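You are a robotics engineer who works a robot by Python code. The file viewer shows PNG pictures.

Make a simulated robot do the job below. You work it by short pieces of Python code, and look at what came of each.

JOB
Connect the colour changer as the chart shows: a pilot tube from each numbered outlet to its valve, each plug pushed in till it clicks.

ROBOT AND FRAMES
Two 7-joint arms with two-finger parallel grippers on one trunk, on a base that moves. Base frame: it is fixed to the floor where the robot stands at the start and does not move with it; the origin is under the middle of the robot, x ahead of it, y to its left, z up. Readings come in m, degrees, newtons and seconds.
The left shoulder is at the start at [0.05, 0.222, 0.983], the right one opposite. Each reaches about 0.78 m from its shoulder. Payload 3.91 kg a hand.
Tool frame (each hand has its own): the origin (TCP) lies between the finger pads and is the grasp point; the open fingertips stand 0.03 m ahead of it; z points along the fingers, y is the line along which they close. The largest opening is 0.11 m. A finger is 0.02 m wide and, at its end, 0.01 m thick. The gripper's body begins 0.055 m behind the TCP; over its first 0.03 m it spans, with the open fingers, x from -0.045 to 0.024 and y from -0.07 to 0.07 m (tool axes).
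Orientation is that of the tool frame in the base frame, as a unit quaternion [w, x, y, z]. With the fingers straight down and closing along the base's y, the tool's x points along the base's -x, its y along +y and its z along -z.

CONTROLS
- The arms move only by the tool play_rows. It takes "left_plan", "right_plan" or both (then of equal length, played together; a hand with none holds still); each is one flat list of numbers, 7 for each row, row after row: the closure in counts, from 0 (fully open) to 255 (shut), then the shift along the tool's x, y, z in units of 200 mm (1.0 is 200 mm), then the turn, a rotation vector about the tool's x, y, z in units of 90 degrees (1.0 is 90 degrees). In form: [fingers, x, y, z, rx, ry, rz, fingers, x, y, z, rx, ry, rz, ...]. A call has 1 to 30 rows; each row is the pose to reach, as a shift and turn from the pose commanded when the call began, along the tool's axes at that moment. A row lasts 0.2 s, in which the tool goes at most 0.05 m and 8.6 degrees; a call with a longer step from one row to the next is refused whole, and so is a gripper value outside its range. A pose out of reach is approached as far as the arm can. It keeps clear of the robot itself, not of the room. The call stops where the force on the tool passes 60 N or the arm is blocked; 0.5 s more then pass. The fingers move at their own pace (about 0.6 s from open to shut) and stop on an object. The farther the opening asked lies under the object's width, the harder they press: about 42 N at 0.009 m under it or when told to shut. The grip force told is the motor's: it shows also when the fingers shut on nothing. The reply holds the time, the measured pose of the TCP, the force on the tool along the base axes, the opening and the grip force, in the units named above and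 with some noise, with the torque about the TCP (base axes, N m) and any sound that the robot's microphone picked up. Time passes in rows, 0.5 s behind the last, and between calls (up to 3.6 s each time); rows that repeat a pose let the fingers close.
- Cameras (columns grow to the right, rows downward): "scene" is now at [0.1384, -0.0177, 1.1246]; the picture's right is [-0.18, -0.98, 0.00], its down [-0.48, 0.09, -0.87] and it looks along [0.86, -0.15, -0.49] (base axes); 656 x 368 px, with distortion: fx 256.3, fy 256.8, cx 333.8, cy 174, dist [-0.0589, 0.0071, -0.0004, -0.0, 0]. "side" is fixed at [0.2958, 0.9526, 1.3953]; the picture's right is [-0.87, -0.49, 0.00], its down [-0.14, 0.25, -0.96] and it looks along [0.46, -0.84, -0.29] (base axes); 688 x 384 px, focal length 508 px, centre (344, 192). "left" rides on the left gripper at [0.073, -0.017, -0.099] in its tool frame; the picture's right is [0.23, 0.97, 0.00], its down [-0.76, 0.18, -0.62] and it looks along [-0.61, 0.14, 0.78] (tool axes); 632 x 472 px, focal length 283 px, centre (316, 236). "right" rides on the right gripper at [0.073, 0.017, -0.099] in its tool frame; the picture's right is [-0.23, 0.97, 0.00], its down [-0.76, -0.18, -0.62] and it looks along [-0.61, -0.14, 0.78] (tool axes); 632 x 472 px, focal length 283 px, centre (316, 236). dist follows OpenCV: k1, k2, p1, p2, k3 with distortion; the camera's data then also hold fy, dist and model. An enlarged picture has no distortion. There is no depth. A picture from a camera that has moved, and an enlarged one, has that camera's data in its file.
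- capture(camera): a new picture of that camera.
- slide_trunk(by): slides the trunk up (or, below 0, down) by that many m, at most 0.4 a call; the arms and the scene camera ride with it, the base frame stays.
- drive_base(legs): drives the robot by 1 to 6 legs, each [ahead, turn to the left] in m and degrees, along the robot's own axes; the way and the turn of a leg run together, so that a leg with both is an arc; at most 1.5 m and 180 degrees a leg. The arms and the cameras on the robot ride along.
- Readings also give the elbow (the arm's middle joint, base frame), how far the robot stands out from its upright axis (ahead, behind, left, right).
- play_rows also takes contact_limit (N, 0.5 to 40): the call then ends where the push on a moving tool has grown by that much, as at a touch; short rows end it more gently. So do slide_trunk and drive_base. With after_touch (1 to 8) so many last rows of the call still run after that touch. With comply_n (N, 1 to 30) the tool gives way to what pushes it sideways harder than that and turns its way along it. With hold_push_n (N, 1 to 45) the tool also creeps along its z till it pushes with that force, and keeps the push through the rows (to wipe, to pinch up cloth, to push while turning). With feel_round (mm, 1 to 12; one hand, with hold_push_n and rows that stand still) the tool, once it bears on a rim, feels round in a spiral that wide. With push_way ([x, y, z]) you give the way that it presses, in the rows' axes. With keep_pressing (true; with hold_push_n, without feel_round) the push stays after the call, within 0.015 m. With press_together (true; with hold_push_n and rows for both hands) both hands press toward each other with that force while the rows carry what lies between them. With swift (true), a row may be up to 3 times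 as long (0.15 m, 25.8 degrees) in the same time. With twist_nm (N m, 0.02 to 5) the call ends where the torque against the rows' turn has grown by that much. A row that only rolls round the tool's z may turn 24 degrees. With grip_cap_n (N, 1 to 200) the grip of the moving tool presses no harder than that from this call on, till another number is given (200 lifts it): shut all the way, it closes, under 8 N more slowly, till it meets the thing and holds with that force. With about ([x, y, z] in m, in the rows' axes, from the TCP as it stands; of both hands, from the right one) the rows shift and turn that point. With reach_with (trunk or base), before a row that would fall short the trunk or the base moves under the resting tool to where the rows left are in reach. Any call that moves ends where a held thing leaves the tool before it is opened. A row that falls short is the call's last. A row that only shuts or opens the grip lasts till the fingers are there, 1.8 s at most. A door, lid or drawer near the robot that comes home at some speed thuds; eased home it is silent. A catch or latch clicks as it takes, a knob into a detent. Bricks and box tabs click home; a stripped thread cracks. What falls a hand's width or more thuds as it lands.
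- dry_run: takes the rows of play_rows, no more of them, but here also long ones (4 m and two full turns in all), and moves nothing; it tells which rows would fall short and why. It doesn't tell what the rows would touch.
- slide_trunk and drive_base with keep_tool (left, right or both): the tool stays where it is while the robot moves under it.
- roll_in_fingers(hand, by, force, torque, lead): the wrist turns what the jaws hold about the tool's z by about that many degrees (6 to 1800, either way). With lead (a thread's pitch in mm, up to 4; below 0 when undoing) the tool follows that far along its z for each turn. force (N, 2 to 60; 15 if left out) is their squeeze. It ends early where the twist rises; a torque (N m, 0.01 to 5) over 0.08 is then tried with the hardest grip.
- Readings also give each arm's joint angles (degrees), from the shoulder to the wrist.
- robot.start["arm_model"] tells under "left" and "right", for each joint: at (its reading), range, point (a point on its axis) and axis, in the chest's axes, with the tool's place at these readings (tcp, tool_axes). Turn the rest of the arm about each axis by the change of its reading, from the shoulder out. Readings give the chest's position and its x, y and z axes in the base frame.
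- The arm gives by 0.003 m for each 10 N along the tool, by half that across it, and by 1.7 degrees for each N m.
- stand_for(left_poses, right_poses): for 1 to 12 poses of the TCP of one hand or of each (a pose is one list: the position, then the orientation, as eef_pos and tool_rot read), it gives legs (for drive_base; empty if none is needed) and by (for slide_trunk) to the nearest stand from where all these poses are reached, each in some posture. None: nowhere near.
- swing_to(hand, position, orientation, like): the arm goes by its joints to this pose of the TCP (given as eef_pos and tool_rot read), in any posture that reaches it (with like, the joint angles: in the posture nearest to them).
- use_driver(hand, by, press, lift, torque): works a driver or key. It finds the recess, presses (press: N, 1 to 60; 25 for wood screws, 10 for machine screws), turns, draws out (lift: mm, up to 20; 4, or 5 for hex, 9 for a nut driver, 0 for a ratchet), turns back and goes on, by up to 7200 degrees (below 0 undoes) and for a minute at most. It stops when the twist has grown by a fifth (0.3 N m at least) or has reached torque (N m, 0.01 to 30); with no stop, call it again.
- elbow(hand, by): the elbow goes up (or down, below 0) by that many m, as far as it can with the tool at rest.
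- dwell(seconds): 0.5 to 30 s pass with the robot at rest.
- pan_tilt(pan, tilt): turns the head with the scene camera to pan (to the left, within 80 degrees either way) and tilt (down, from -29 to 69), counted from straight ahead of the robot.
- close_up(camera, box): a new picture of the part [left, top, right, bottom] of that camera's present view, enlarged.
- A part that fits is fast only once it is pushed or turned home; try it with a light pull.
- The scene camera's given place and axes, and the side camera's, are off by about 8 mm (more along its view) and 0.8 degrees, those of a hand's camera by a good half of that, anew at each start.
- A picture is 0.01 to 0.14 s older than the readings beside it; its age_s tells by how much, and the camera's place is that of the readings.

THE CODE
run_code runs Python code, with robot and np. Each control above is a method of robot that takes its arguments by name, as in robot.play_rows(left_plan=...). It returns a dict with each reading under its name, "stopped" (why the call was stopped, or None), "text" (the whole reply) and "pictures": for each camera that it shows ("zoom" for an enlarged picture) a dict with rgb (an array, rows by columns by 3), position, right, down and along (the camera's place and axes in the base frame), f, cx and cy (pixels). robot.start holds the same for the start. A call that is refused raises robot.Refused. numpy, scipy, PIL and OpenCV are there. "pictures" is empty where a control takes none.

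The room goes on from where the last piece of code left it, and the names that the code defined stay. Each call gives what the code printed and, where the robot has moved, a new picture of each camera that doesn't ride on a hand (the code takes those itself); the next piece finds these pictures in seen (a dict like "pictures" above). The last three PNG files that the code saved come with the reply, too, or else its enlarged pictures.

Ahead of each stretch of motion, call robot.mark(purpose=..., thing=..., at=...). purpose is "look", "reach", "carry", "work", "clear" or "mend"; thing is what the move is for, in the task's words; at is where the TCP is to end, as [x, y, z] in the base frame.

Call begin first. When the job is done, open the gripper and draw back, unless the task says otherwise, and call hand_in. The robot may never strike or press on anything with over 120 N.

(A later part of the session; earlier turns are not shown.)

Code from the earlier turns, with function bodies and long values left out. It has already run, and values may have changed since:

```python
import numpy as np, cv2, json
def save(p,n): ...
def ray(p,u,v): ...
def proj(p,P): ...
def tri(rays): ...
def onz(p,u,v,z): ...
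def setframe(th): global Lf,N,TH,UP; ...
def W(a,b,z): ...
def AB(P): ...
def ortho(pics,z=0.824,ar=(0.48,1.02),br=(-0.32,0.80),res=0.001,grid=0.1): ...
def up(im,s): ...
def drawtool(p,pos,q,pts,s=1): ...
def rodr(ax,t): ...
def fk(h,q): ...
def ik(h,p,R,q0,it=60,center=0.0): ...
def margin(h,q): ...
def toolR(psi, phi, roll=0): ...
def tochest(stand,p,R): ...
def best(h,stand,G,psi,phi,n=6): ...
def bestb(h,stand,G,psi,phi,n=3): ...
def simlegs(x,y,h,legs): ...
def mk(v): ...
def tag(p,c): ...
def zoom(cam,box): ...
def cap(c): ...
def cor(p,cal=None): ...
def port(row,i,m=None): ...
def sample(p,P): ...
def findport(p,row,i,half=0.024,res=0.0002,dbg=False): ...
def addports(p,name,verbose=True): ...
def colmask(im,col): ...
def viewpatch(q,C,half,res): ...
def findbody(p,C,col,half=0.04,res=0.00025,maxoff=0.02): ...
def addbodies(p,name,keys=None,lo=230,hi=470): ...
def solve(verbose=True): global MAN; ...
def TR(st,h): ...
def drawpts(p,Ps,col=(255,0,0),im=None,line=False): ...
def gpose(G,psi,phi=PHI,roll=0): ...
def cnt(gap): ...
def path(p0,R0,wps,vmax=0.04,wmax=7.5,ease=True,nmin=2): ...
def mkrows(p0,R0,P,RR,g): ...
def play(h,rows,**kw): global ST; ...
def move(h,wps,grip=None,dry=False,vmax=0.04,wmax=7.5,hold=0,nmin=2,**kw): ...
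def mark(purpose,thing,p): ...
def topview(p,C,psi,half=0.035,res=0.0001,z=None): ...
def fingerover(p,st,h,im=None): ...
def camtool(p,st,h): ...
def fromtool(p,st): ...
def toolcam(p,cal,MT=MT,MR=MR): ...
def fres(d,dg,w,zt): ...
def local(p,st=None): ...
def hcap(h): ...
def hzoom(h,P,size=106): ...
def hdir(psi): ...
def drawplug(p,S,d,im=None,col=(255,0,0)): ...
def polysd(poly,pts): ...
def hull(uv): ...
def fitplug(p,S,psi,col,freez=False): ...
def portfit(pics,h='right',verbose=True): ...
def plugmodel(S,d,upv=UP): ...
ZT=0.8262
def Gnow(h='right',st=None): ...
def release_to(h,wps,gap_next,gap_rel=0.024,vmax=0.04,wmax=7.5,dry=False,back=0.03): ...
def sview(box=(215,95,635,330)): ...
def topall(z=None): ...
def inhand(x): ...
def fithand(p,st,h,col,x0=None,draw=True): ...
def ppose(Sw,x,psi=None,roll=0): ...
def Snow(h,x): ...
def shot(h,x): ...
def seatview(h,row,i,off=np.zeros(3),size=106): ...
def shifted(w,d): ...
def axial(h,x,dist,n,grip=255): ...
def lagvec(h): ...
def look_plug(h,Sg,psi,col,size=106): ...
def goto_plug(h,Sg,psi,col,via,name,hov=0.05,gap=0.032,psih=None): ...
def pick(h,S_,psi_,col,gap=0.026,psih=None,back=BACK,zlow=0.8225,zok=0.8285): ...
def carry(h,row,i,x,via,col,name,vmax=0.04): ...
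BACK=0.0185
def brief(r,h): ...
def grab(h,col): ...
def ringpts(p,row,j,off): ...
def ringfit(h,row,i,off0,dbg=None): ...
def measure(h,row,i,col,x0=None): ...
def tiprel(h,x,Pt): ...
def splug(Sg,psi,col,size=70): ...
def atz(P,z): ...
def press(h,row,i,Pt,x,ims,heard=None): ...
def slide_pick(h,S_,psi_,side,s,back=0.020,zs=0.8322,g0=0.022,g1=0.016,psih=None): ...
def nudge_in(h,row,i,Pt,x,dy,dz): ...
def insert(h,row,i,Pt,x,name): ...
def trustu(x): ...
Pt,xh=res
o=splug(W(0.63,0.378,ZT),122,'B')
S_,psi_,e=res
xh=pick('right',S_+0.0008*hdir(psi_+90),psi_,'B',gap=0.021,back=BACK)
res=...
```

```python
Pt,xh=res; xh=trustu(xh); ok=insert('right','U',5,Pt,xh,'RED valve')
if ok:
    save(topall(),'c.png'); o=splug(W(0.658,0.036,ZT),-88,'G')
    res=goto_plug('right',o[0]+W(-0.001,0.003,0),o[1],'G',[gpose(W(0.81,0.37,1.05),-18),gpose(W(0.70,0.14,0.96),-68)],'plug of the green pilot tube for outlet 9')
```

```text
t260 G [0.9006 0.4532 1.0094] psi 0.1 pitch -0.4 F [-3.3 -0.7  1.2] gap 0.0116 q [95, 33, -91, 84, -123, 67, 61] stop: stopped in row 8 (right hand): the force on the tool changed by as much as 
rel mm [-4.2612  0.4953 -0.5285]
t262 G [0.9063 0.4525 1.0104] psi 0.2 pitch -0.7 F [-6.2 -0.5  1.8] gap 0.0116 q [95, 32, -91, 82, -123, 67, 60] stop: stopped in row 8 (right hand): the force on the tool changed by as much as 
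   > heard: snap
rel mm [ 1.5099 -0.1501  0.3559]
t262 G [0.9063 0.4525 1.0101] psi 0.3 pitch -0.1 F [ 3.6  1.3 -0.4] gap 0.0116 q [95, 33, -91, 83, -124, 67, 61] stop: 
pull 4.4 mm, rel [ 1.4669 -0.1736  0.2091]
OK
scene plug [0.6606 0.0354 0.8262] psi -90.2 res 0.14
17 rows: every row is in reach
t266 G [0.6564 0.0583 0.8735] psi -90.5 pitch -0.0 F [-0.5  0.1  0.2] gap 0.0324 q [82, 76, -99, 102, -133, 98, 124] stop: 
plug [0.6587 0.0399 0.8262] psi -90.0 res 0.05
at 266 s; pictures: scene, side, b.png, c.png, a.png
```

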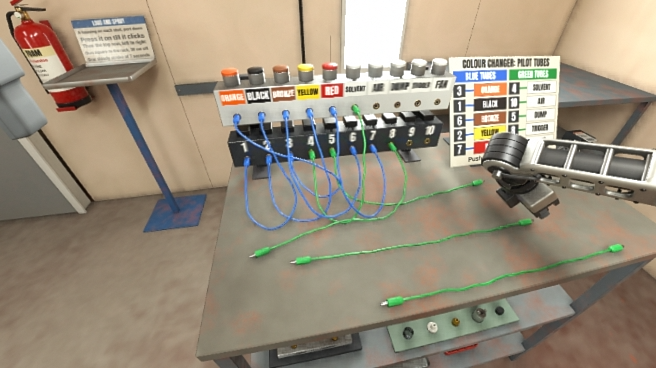

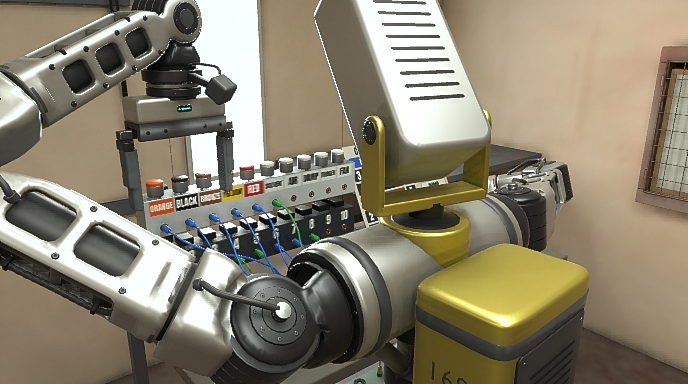

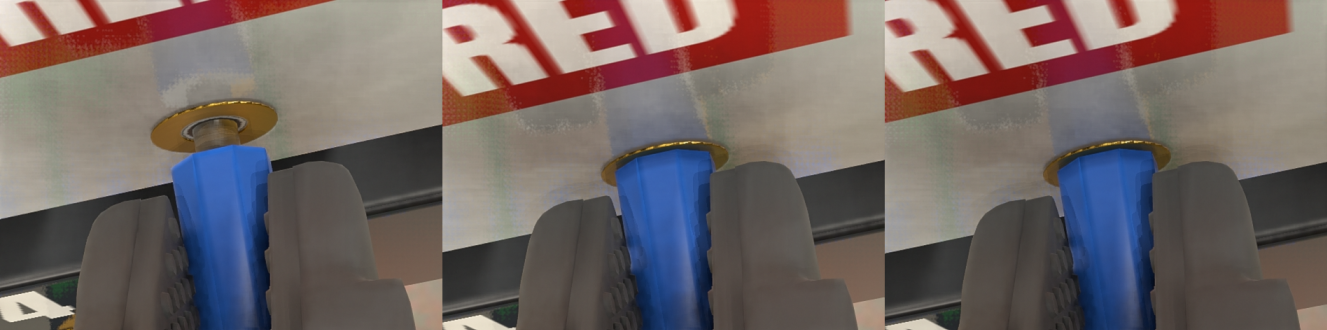

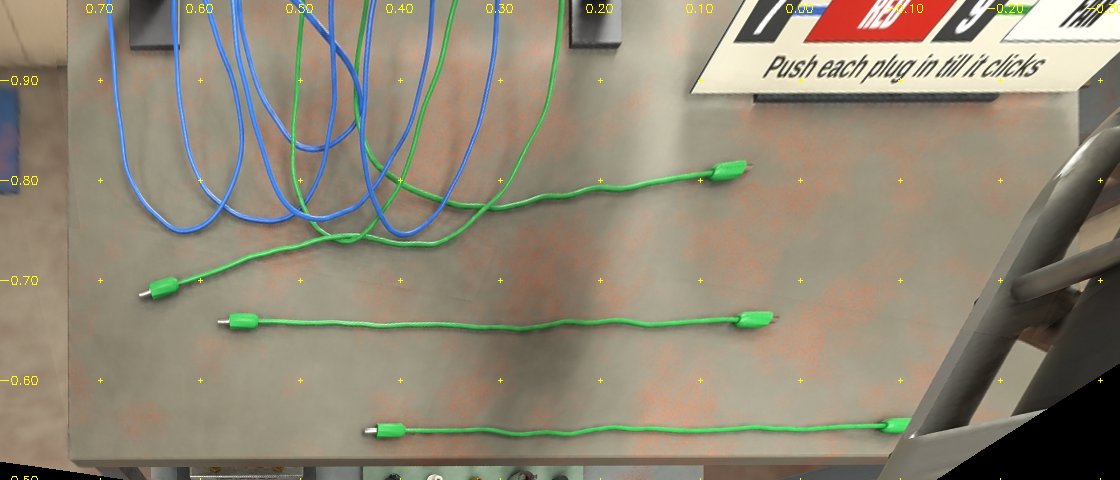

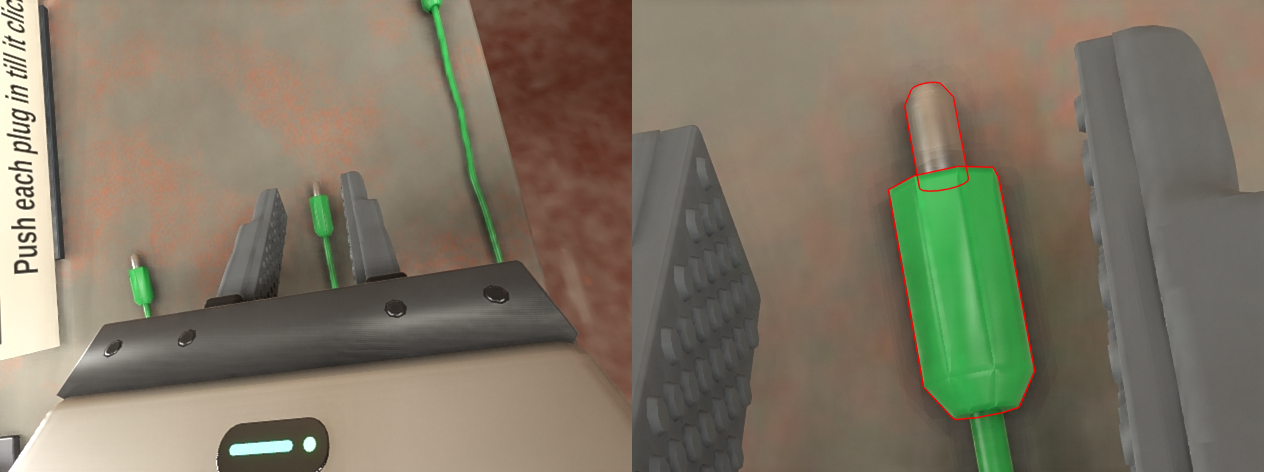

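```python
S_,psi_,e=res
xh=pick('right',S_,psi_,'G',gap=0.026,back=BACK)
if xh is not None:
    G0=Gnow(); res=carry('right','L',9,xh,[gpose(G0+0.05*UP+0.015*Lf+0.008*N,-86),gpose(W(0.745,0.155,0.94),-52),gpose(W(0.835,0.228,0.91),-12)],'G','green pilot tube plug to outlet 9',vmax=0.034)
```

```text
t270 G [0.6609 0.057  0.8259] psi -89.9 pitch 0.2 F [0.5 0.  1. ] gap 0.0262 q [78, 72, -104, 98, -135, 92, 129] stop: stopped in row 7 (right hand): the force on the tool changed by as much as 
t270 G [0.6586 0.058  0.8264] psi -89.9 pitch 0.2 F [-0.2  0.3  0.7] gap 0.0111 q [78, 72, -104, 98, -135, 92, 128] stop: 
in hand: f 17.5 y -0.2 u 0.0 yaw 0.3 pitch 0.7 | tip f 29.5 y -0.0 u 0.3 | n 60 res 0.03
15 rows: every row is in reach
t274 G [0.8823 0.2371 0.8944] psi -0.1 pitch -0.1 F [0.2 0.5 0.8] gap 0.0111 q [87, 61, -101, 86, -122, 39, 47] stop: 
ringfit [(7, 19), (8, 24), (9, 72), (10, 72)] offset mm [ 0.6732 -1.0192 -0.2217] R 8.37 res 0.08
in hand: f 17.2 y -0.0 u 0.3 yaw 0.5 pitch 0.8 | tip f 29.2 y 0.2 u 0.7 | n 55 res 0.06
tip rel port mm [-13.8719   0.1823   0.9986]
at 274 s; pictures: scene, side, c.png, a.png
```

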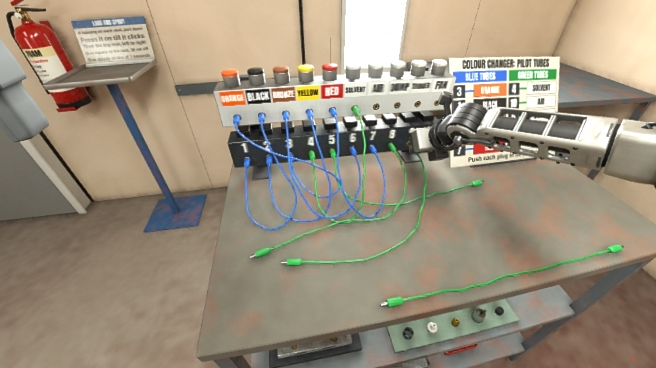

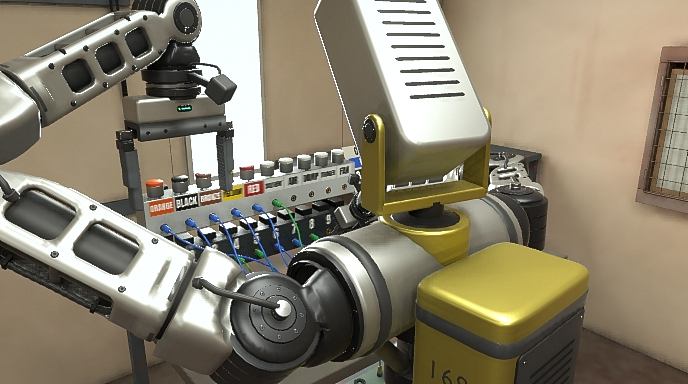

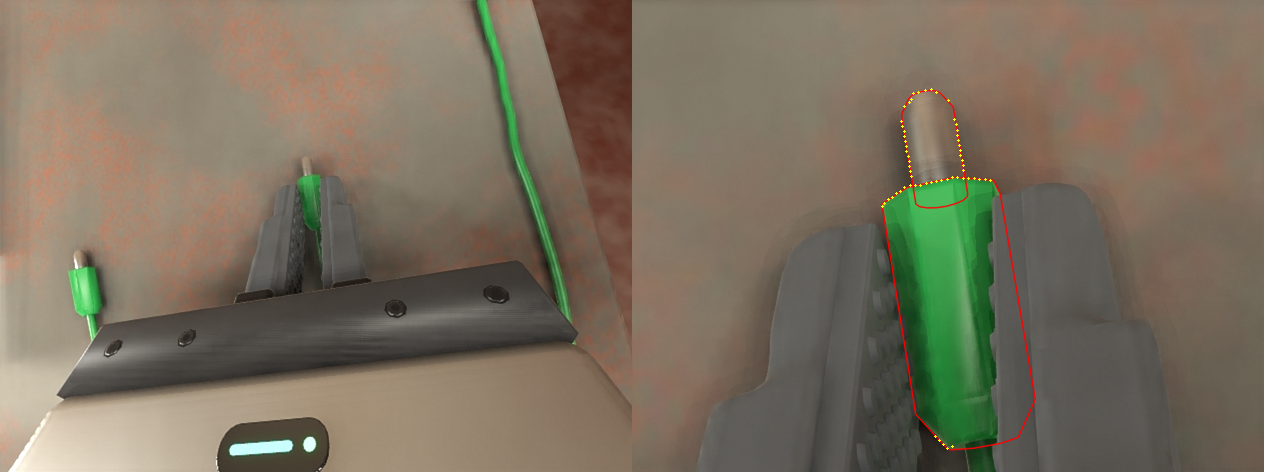

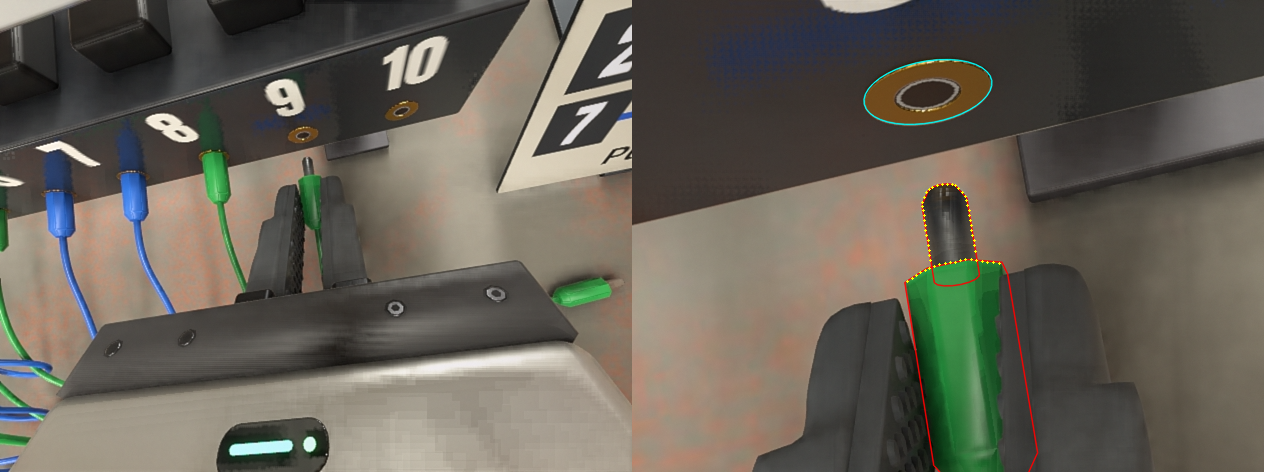

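```python
Pt,xh=res; xh=trustu(xh); ok=insert('right','L',9,Pt,xh,'green outlet 9')
if ok:
    save(topall(),'c.png'); o=splug(W(0.812,0.06,ZT),-80,'G')
    res=goto_plug('right',o[0]+W(-0.002,0.004,0),o[1],'G',[gpose(W(0.835,0.16,0.935),-35)],'free plug of the green tube from outlet 5')
```

```text
t276 G [0.9028 0.2368 0.8946] psi 0.9 pitch -0.2 F [-1.5 -0.8  0.4] gap 0.0111 q [87, 57, -101, 80, -118, 38, 42] stop: stopped in row 8 (right hand): the force on the tool changed by as much as 
rel mm [-5.2649  0.3035  0.9625]
t278 G [0.9081 0.2363 0.8949] psi 0.6 pitch -0.3 F [-6.1 -1.1  0.8] gap 0.0111 q [86, 56, -100, 78, -117, 38, 41] stop: stopped in row 8 (right hand): the force on the tool changed by as much as 
   > heard: snap
rel mm [ 0.0713 -0.3107  1.2352]
t279 G [0.908  0.2362 0.8947] psi 1.0 pitch 0.0 F [ 4.4 -0.5 -3.6] gap 0.0111 q [86, 57, -100, 79, -118, 37, 41] stop: 
pull 4.4 mm, rel [-0.0131 -0.3087  1.1048]
OK
scene plug [0.811  0.0614 0.8262] psi -82.5 res 0.19
16 rows: every row is in reach
t283 G [0.8047 0.0846 0.8759] psi -82.6 pitch 0.1 F [-0.9  0.2  0.4] gap 0.0327 q [81, 51, -96, 68, -133, 89, 109] stop: 
plug [0.8077 0.0664 0.8262] psi -81.9 res 0.07
at 283 s; pictures: scene, side, b.png, c.png, a.png
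```

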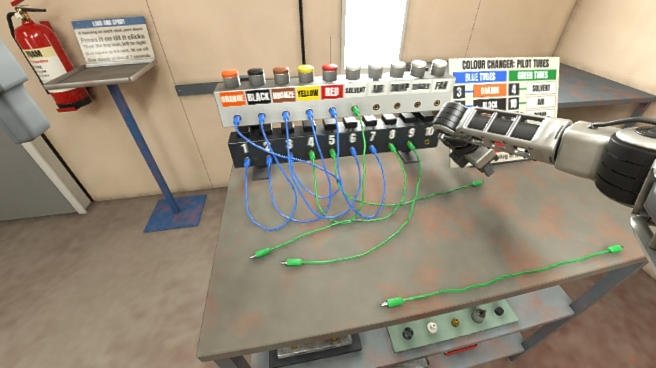

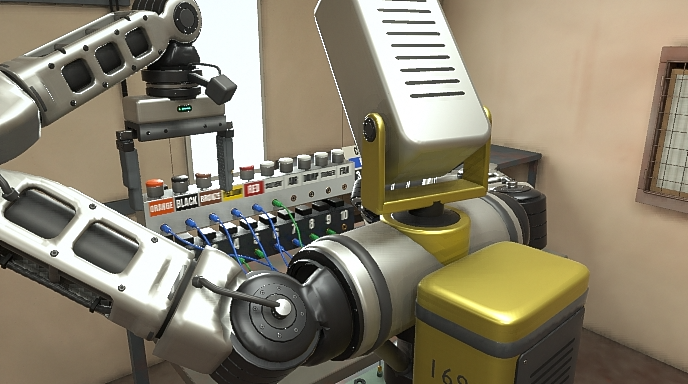

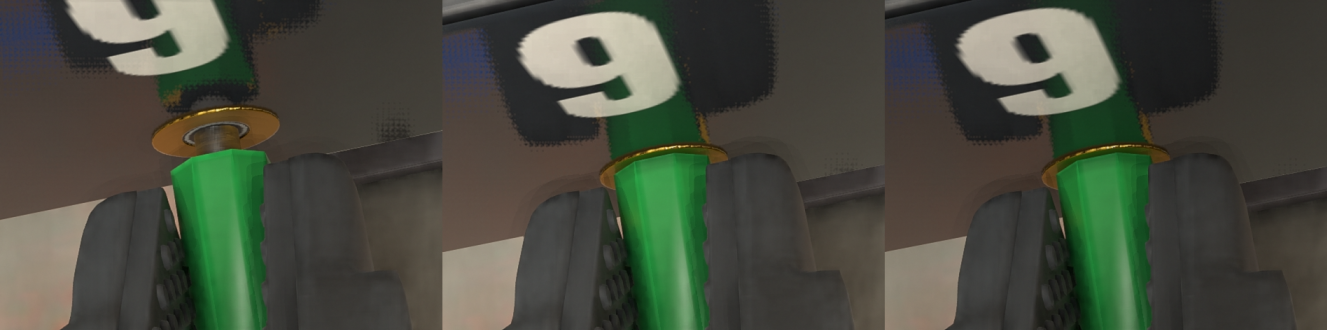

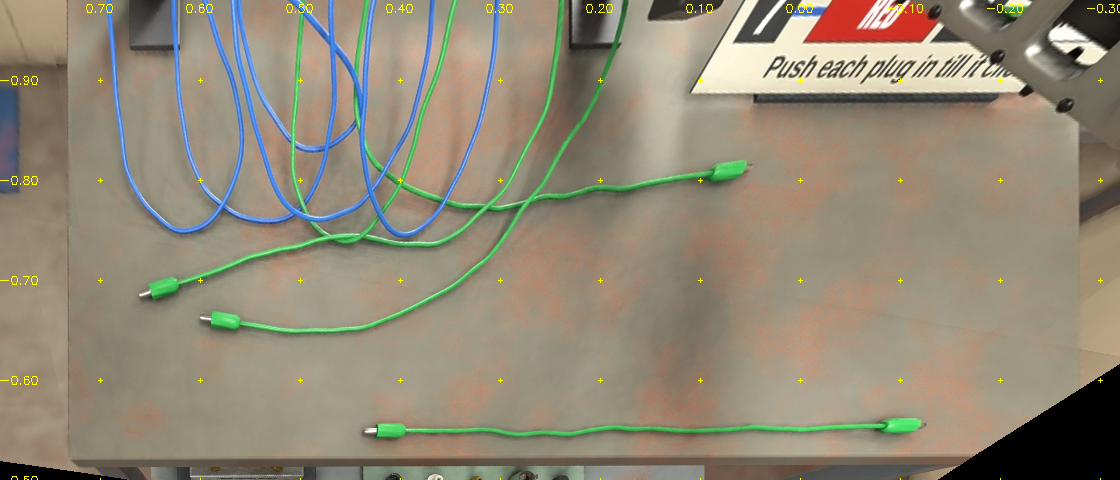

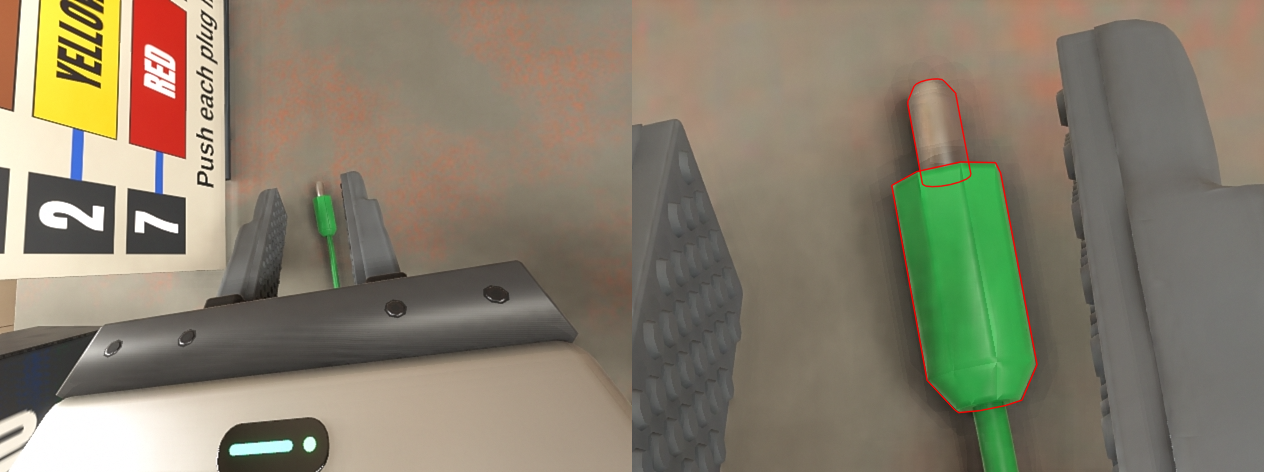

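```python
S_,psi_,e=res
xh=pick('right',S_,psi_,'G',gap=0.026,back=BACK)
if xh is not None:
    G0=Gnow(); res=carry('right','U',8,xh,[gpose(G0+0.04*UP+0.022*Lf-0.004*N,-79),gpose(W(0.805,0.21,0.955),-46),gpose(W(0.835,0.283,1.006),-10)],'G','green tube from outlet 5 to the DUMP valve',vmax=0.028)
```

```text
t286 G [0.805  0.0837 0.8264] psi -82.2 pitch 0.1 F [-0.1 -1.  -0.4] gap 0.026 q [77, 48, -99, 63, -133, 83, 112] stop: stopped in row 7 (right hand): the force on the tool changed by as much as 
t286 G [0.805  0.0839 0.8264] psi -81.7 pitch 0.0 F [-0.1 -0.3 -0.6] gap 0.0113 q [77, 48, -99, 63, -133, 82, 112] stop: 
in hand: f 17.7 y -0.1 u 0.2 yaw 0.7 pitch -0.3 | tip f 29.7 y 0.3 u 0.0 | n 60 res 0.00
15 rows: every row is in reach
t290 G [0.8833 0.2935 1.0099] psi -0.0 pitch 0.2 F [-0.6 -0.2 -0.7] gap 0.0113 q [95, 57, -91, 91, -117, 59, 46] stop: 
ringfit [(6, 21), (7, 72), (8, 72), (9, 72), (10, 72)] offset mm [ 0.5194 -0.1536  0.4882] R 8.21 res 0.11
in hand: f 17.4 y -0.1 u 1.0 yaw 1.4 pitch 0.0 | tip f 29.4 y 0.6 u 1.0 | n 55 res 0.06
tip rel port mm [-12.4533   1.341    1.3034]
at 290 s; pictures: scene, side, c.png, a.png
```

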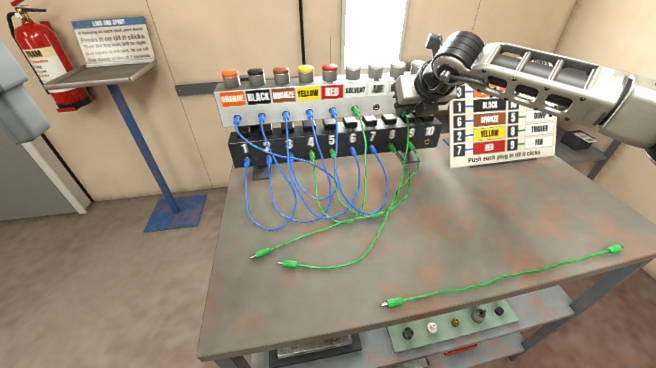

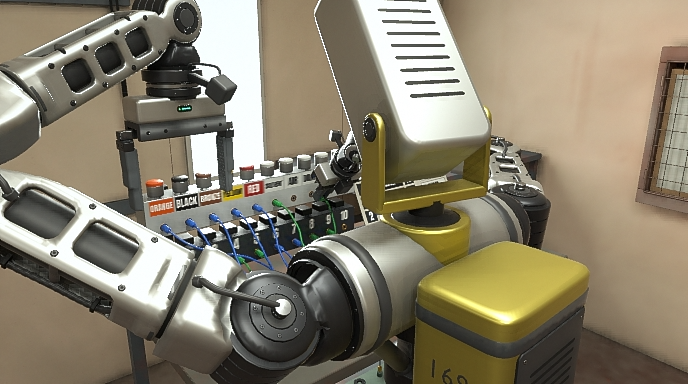

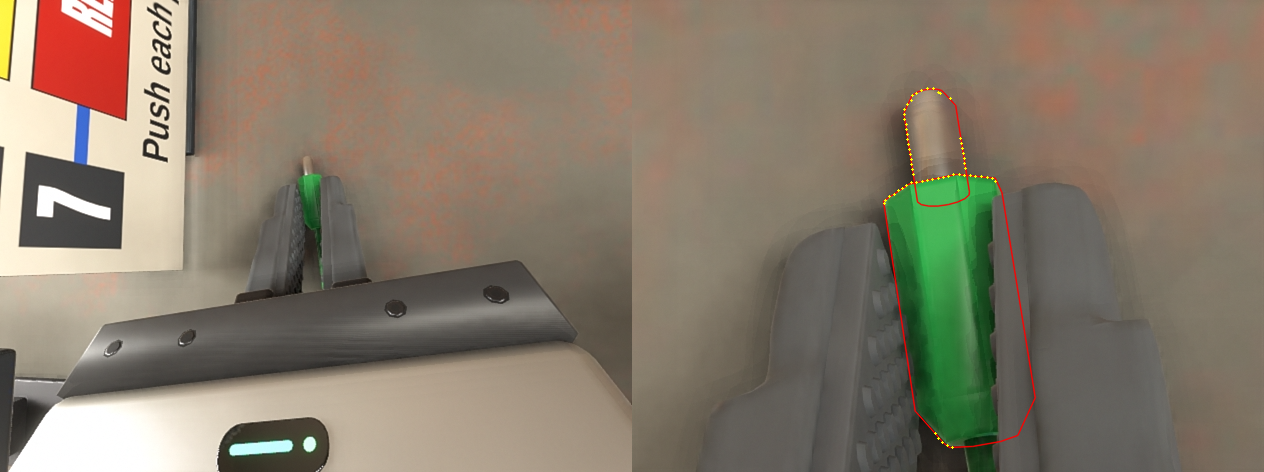

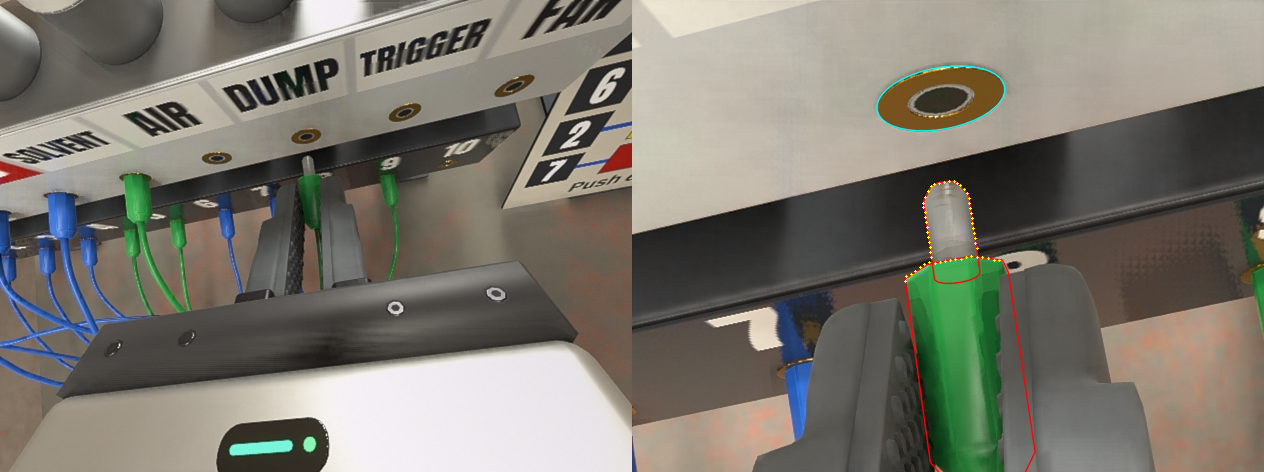

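```python
Pt,xh=res; xh=trustu(xh); ok=insert('right','U',8,Pt,xh,'DUMP valve')
if ok:
    save(topall(),'c.png'); o=splug(W(0.555,-0.11,ZT),-87,'G')
    res=goto_plug('right',o[0]+W(-0.001,0.005,0),o[1],'G',[gpose(W(0.79,0.21,1.04),-20),gpose(W(0.62,-0.01,0.96),-66)],'plug of the green pilot tube for outlet 10')
```

```text
t292 G [0.9021 0.2906 1.0094] psi 1.6 pitch -0.3 F [-3.9  0.2  0.6] gap 0.0113 q [96, 54, -93, 85, -113, 55, 40] stop: stopped in row 8 (right hand): the force on the tool changed by as much as 
rel mm [-5.3873 -0.7691  0.1203]
t294 G [0.9076 0.2895 1.01  ] psi 1.5 pitch -0.6 F [-9.1  0.1  3. ] gap 0.0113 q [96, 53, -92, 83, -112, 56, 39] stop: stopped in row 8 (right hand): the force on the tool changed by as much as 
   > heard: snap
rel mm [ 0.1061 -1.9222  0.6312]
t295 G [0.9081 0.2895 1.01  ] psi 1.3 pitch -0.1 F [ 4.7 -1.   1.1] gap 0.0113 q [96, 54, -92, 84, -114, 55, 40] stop: 
pull 5.0 mm, rel [ 0.6278 -2.0303  0.726 ]
OK
Traceback (most recent call last):
  File "code85", line 4, in <module>
    save(topall(),'c.png'); o=splug(W(0.555,-0.11,ZT),-87,'G')
                              ~~~~~^^^^^^^^^^^^^^^^^^^^^^^^^^^
  File "code49", line 3, in splug
    u,v=proj(cor(cap('scene')),Sg-0.008*hdir(psi))[0]; p=zoom('scene',[u-55,v-31,u+55,v+31])
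                                                         ~~~~^^^^^^^^^^^^^^^^^^^^^^^^^^^^^^^
  File "code13", line 7, in zoom
    def zoom(cam,box): return tag(robot.close_up(camera=cam,box=[int(round(b)) for b in box])['pictures']['zoom'],cam)
                                  ~~~~~~~~~~~~~~^^^^^^^^^^^^^^^^^^^^^^^^^^^^^^^^^^^^^^^^^^^^^
Refused: 671 is not a number from 0 to 656
at 295 s; pictures: scene, side, b.png, c.png
```

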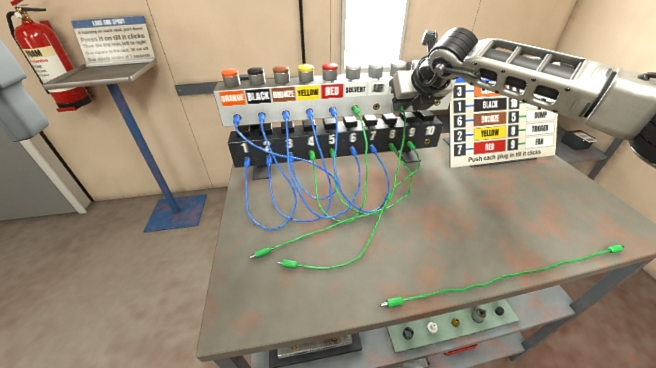

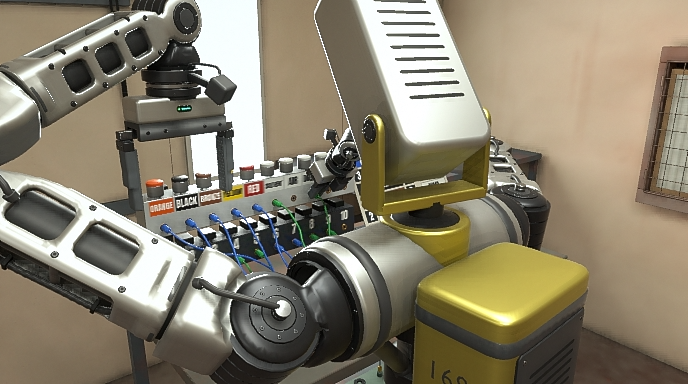

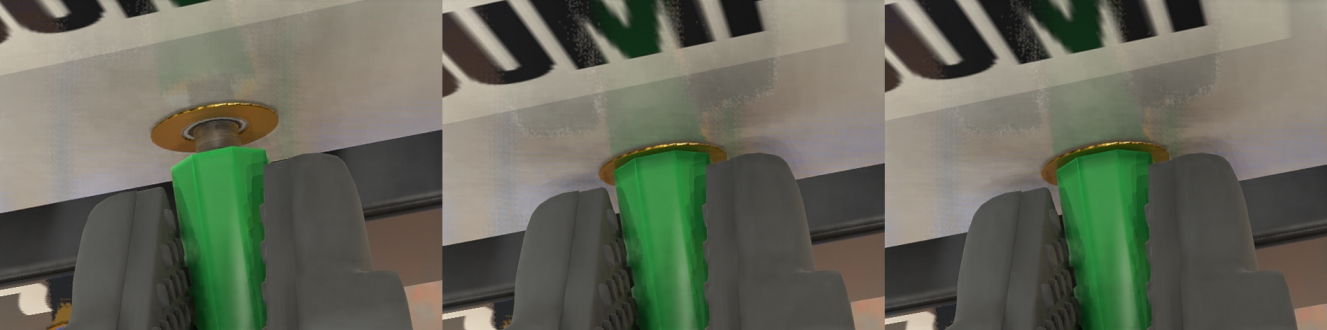

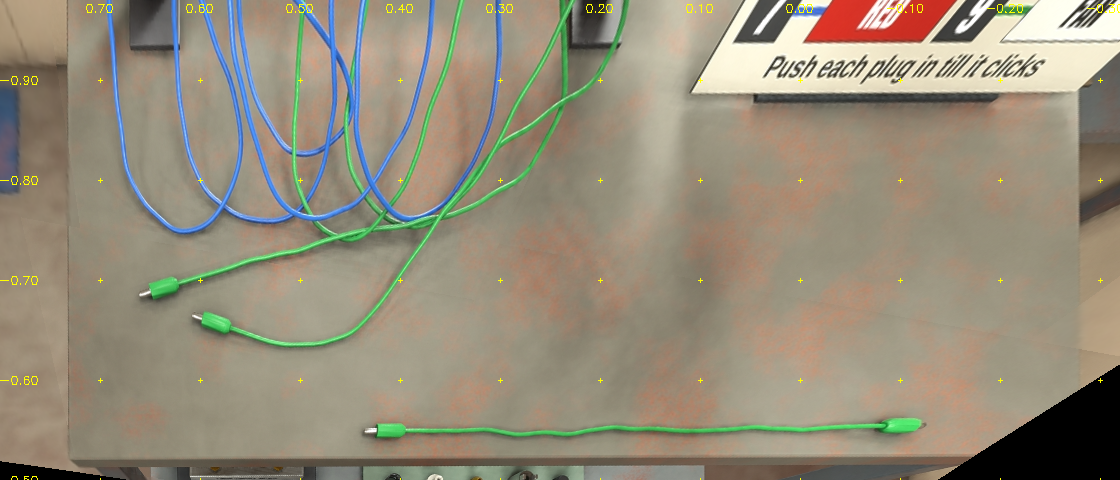

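```python
def splug(Sg,psi,col):
    u,v=proj(cor(cap('scene')),Sg-0.008*hdir(psi))[0]; u=np.clip(u,56,600); v=np.clip(v,32,336); p=zoom('scene',[u-55,v-31,u+55,v+31])
    S_,psi_,e=fitplug(p,Sg,psi,col); print('scene plug',AB(S_),'psi %.1f res %.2f'%(psi_,e)); return S_,psi_,drawplug(p,S_,hdir(psi_))
o=splug(W(0.555,-0.11,ZT),-87,'G')
res=goto_plug('right',o[0]+W(-0.001,0.005,0),o[1],'G',[gpose(W(0.79,0.21,1.04),-20),gpose(W(0.62,-0.01,0.96),-66)],'plug of the green pilot tube for outlet 10')
```

```text
scene plug [ 0.5549 -0.111   0.8262] psi -89.8 res 0.16
18 rows: every row is in reach
t300 G [ 0.5542 -0.0882  0.8749] psi -89.3 pitch -0.1 F [ 0.5 -0.3  0. ] gap 0.0323 q [91, 102, -109, 101, -139, 79, 105] stop: 
plug [ 0.5548 -0.1046  0.8262] psi -89.3 res 0.04
at 300 s; pictures: scene, side, a.png
```

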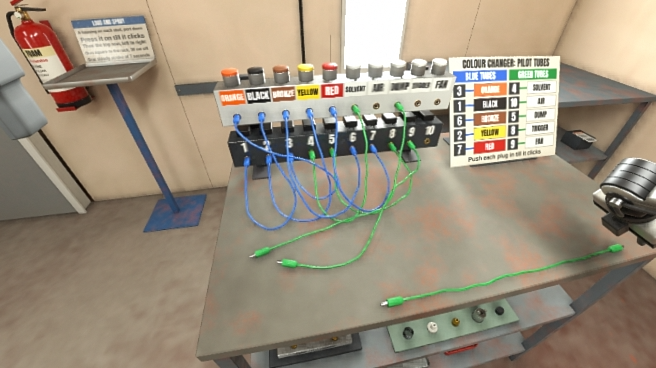

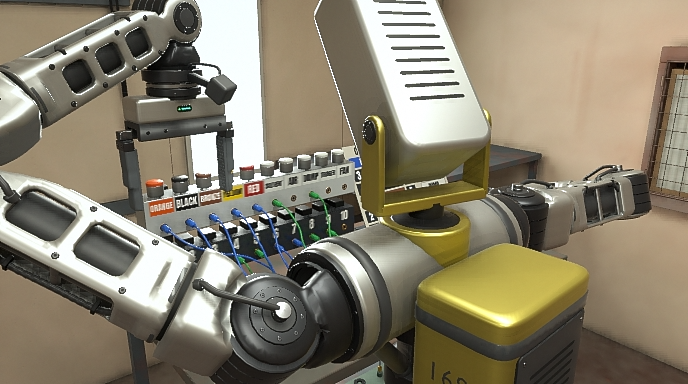

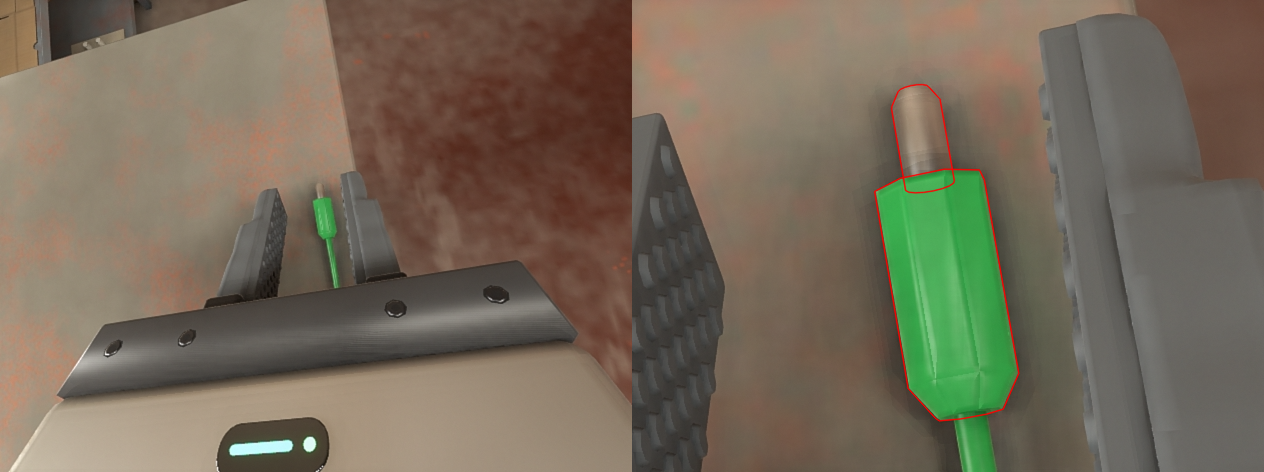

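```python
S_,psi_,e=res
xh=pick('right',S_,psi_,'G',gap=0.026,back=BACK)
if xh is not None:
    G0=Gnow(); res=carry('right','L',10,xh,[gpose(G0+0.045*UP+0.02*N,-85),gpose(W(0.72,0.02,0.925),-52),gpose(W(0.835,0.17,0.908),-10)],'G','green pilot tube plug to outlet 10',vmax=0.034)
```

```text
t303 G [ 0.5548 -0.0861  0.8265] psi -89.3 pitch -0.1 F [-0.1  0.1  1.2] gap 0.0263 q [86, 97, -115, 98, -141, 72, 113] stop: stopped in row 7 (right hand): the force on the tool changed by as much as 
t304 G [ 0.5549 -0.0862  0.8265] psi -89.3 pitch -0.1 F [-0.5  0.4 -0.4] gap 0.0115 q [86, 97, -115, 98, -141, 72, 113] stop: 
in hand: f 18.5 y -0.2 u -1.6 yaw 0.3 pitch 1.4 | tip f 30.5 y -0.0 u -0.9 | n 59 res 0.05
16 rows: every row is in reach
t307 G [0.8827 0.1826 0.8906] psi 0.0 pitch -0.4 F [ 0.1  0.  -0.3] gap 0.0115 q [88, 64, -104, 80, -113, 34, 35] stop: 
ringfit [(8, 21), (9, 25), (10, 72)] offset mm [ 1.0291 -0.5745 -0.0879] R 8.37 res 0.07
in hand: f 17.8 y -0.0 u 0.2 yaw 0.9 pitch 1.0 | tip f 29.8 y 0.4 u 0.7 | n 56 res 0.05
tip rel port mm [-13.4447  -0.78    -3.014 ]
at 307 s; pictures: scene, side, c.png, a.png
```

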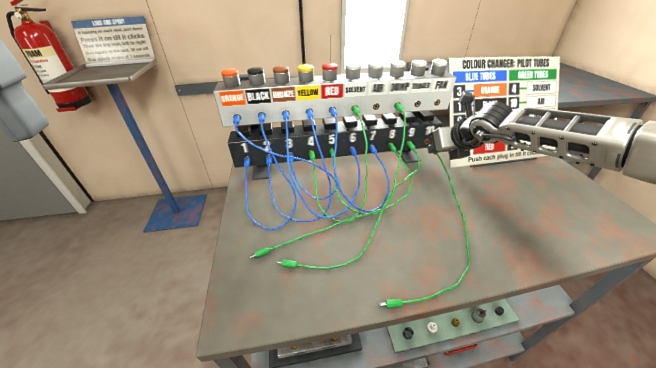

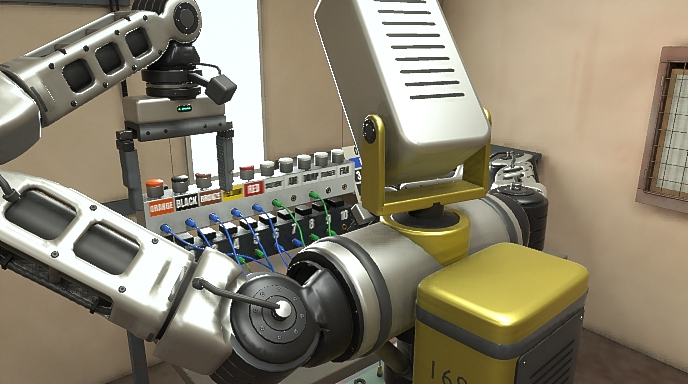

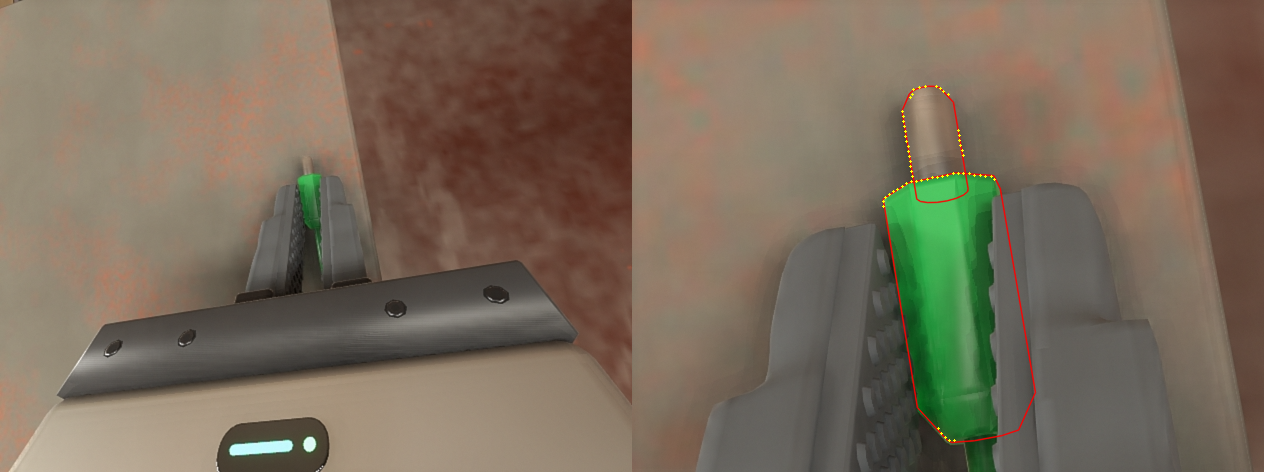

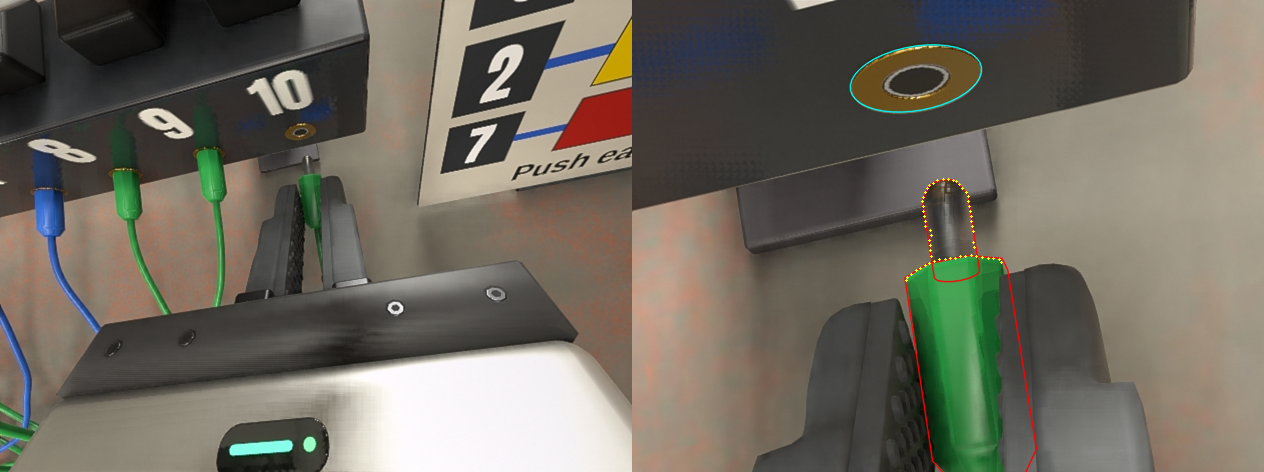

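```python
Pt,xh=res; xh=trustu(xh); ok=insert('right','L',10,Pt,xh,'green outlet 10')
if ok:
    save(topall(),'c.png'); o=splug(W(0.662,0.597,ZT),70,'G')
    res=goto_plug('right',o[0],o[1],'G',[gpose(W(0.76,0.21,0.96),15),gpose(W(0.65,0.42,0.95),55)],'free plug of the green tube from outlet 9')
```

```text
t308 G [0.8883 0.1837 0.8956] psi 0.9 pitch -0.1 F [1. 1. 0.] gap 0.0115 q [89, 63, -103, 79, -110, 34, 32] stop: 
tip [-7.6683  0.7664  1.7539]
t310 G [0.902  0.1819 0.8943] psi 1.4 pitch 0.0 F [-1.2 -0.4  0.9] gap 0.0115 q [88, 61, -103, 74, -106, 33, 28] stop: stopped in row 8 (right hand): the force on the tool changed by as much as 
rel mm [-5.9418 -0.9487  0.5597]
t312 G [0.9068 0.1815 0.8957] psi 1.4 pitch -0.8 F [-8.3  1.2  3.1] gap 0.0115 q [87, 59, -102, 72, -104, 34, 25] stop: stopped in row 7 (right hand): the force on the tool changed by as much as 
   > heard: snap
rel mm [-1.2119 -1.3124  1.7137]
t313 G [0.907  0.183  0.8943] psi 1.2 pitch 0.3 F [ 3.7  0.  -1.4] gap 0.0115 q [87, 60, -102, 73, -106, 32, 27] stop: 
pull 5.0 mm, rel [-0.952   0.114   0.6376]
OK
scene plug [0.6617 0.5971 0.8262] psi 70.9 res 0.17
18 rows: every row is in reach
t317 G [0.6544 0.579  0.8769] psi 70.7 pitch -0.4 F [-0.3 -0.1 -0.4] gap 0.0325 q [83, 47, -103, 120, -114, 33, 15] stop: 
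plug [0.6612 0.5976 0.8262] psi 70.6 res 0.04
at 317 s; pictures: scene, side, b.png, c.png, a.png
```

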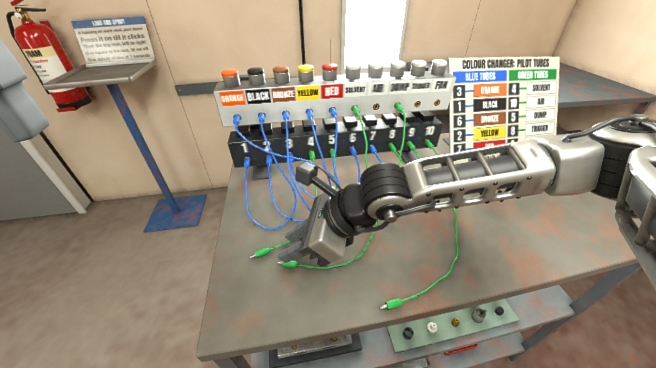

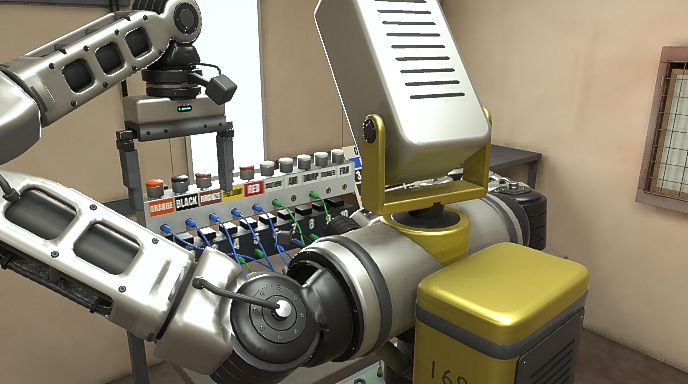

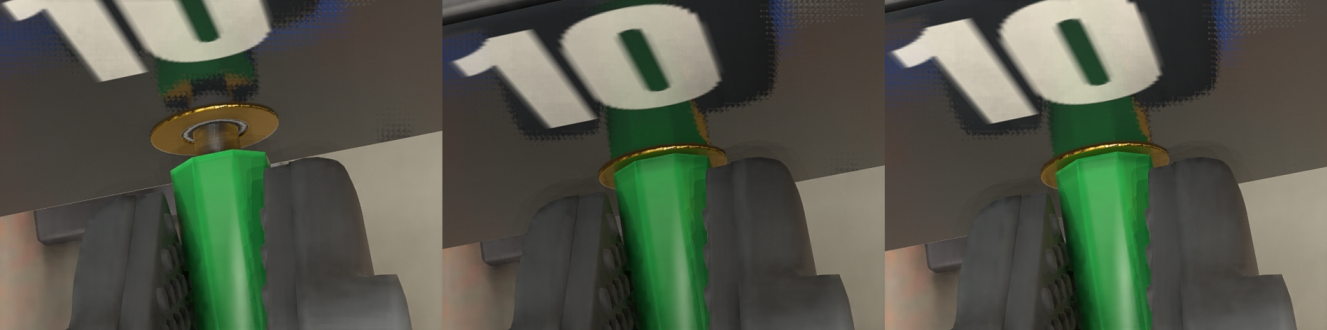

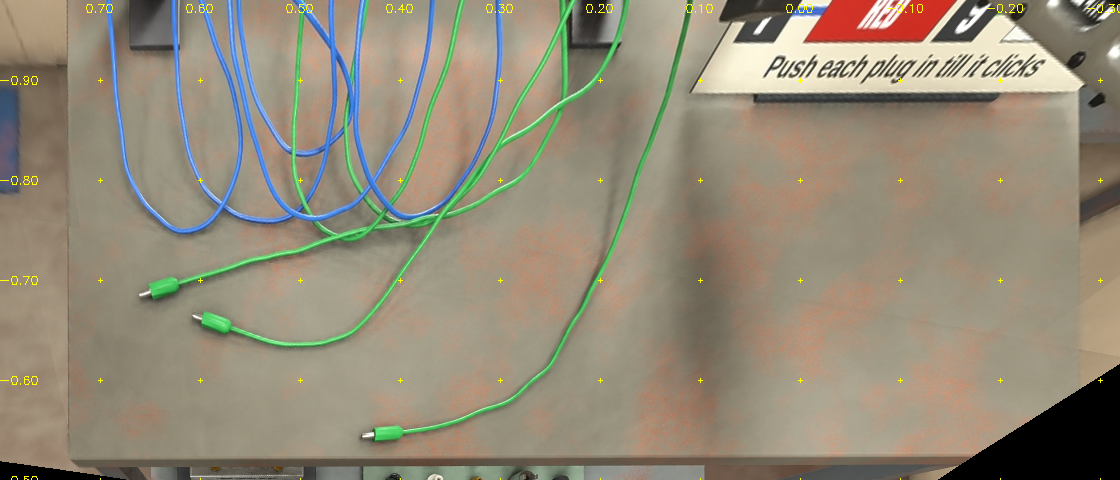

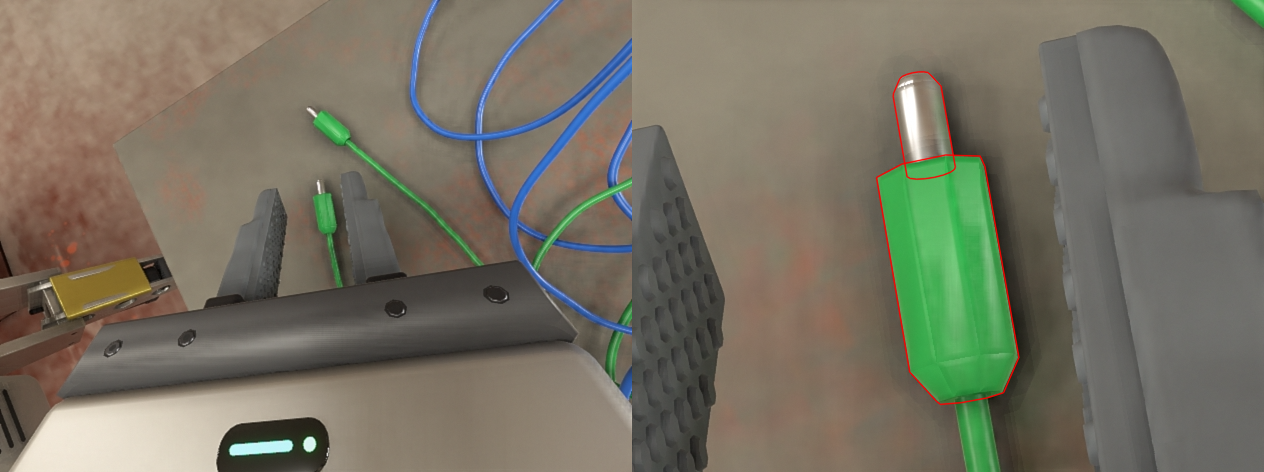

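```python
S_,psi_,e=res
xh=pick('right',S_,psi_,'G',gap=0.026,back=BACK)
if xh is not None:
    G0=Gnow(); res=carry('right','U',10,xh,[gpose(G0+0.05*UP-0.025*Lf,67),gpose(W(0.695,0.36,0.985),38),gpose(W(0.815,0.20,1.018),7)],'G','green tube from outlet 9 to the FAN valve',vmax=0.034)
```

```text
t321 G [0.6548 0.5798 0.8261] psi 70.6 pitch 0.1 F [-1.3  0.1  0.8] gap 0.0262 q [77, 45, -105, 116, -121, 28, 16] stop: stopped in row 7 (right hand): the force on the tool changed by as much as 
t321 G [0.6548 0.5799 0.8261] psi 70.6 pitch 0.1 F [ 0.   1.2 -0.1] gap 0.0112 q [77, 45, -105, 116, -121, 28, 16] stop: 
in hand: f 18.2 y -0.4 u -1.0 yaw 1.4 pitch -1.4 | tip f 30.2 y 0.3 u -1.7 | n 66 res 0.20
18 rows: every row is in reach
t325 G [0.8826 0.1852 1.0075] psi 0.3 pitch -0.3 F [-0.2  0.7  0.2] gap 0.0112 q [97, 66, -94, 83, -105, 51, 25] stop: 
ringfit [(8, 21), (9, 72), (10, 72)] offset mm [ 0.6862 -1.3835 -0.2108] R 8.24 res 0.10
in hand: f 17.3 y -0.3 u 1.6 yaw 1.0 pitch 0.6 | tip f 29.3 y 0.2 u 1.9 | n 57 res 0.06
tip rel port mm [-13.6891   2.9332   0.3128]
at 325 s; pictures: scene, side, c.png, a.png
```

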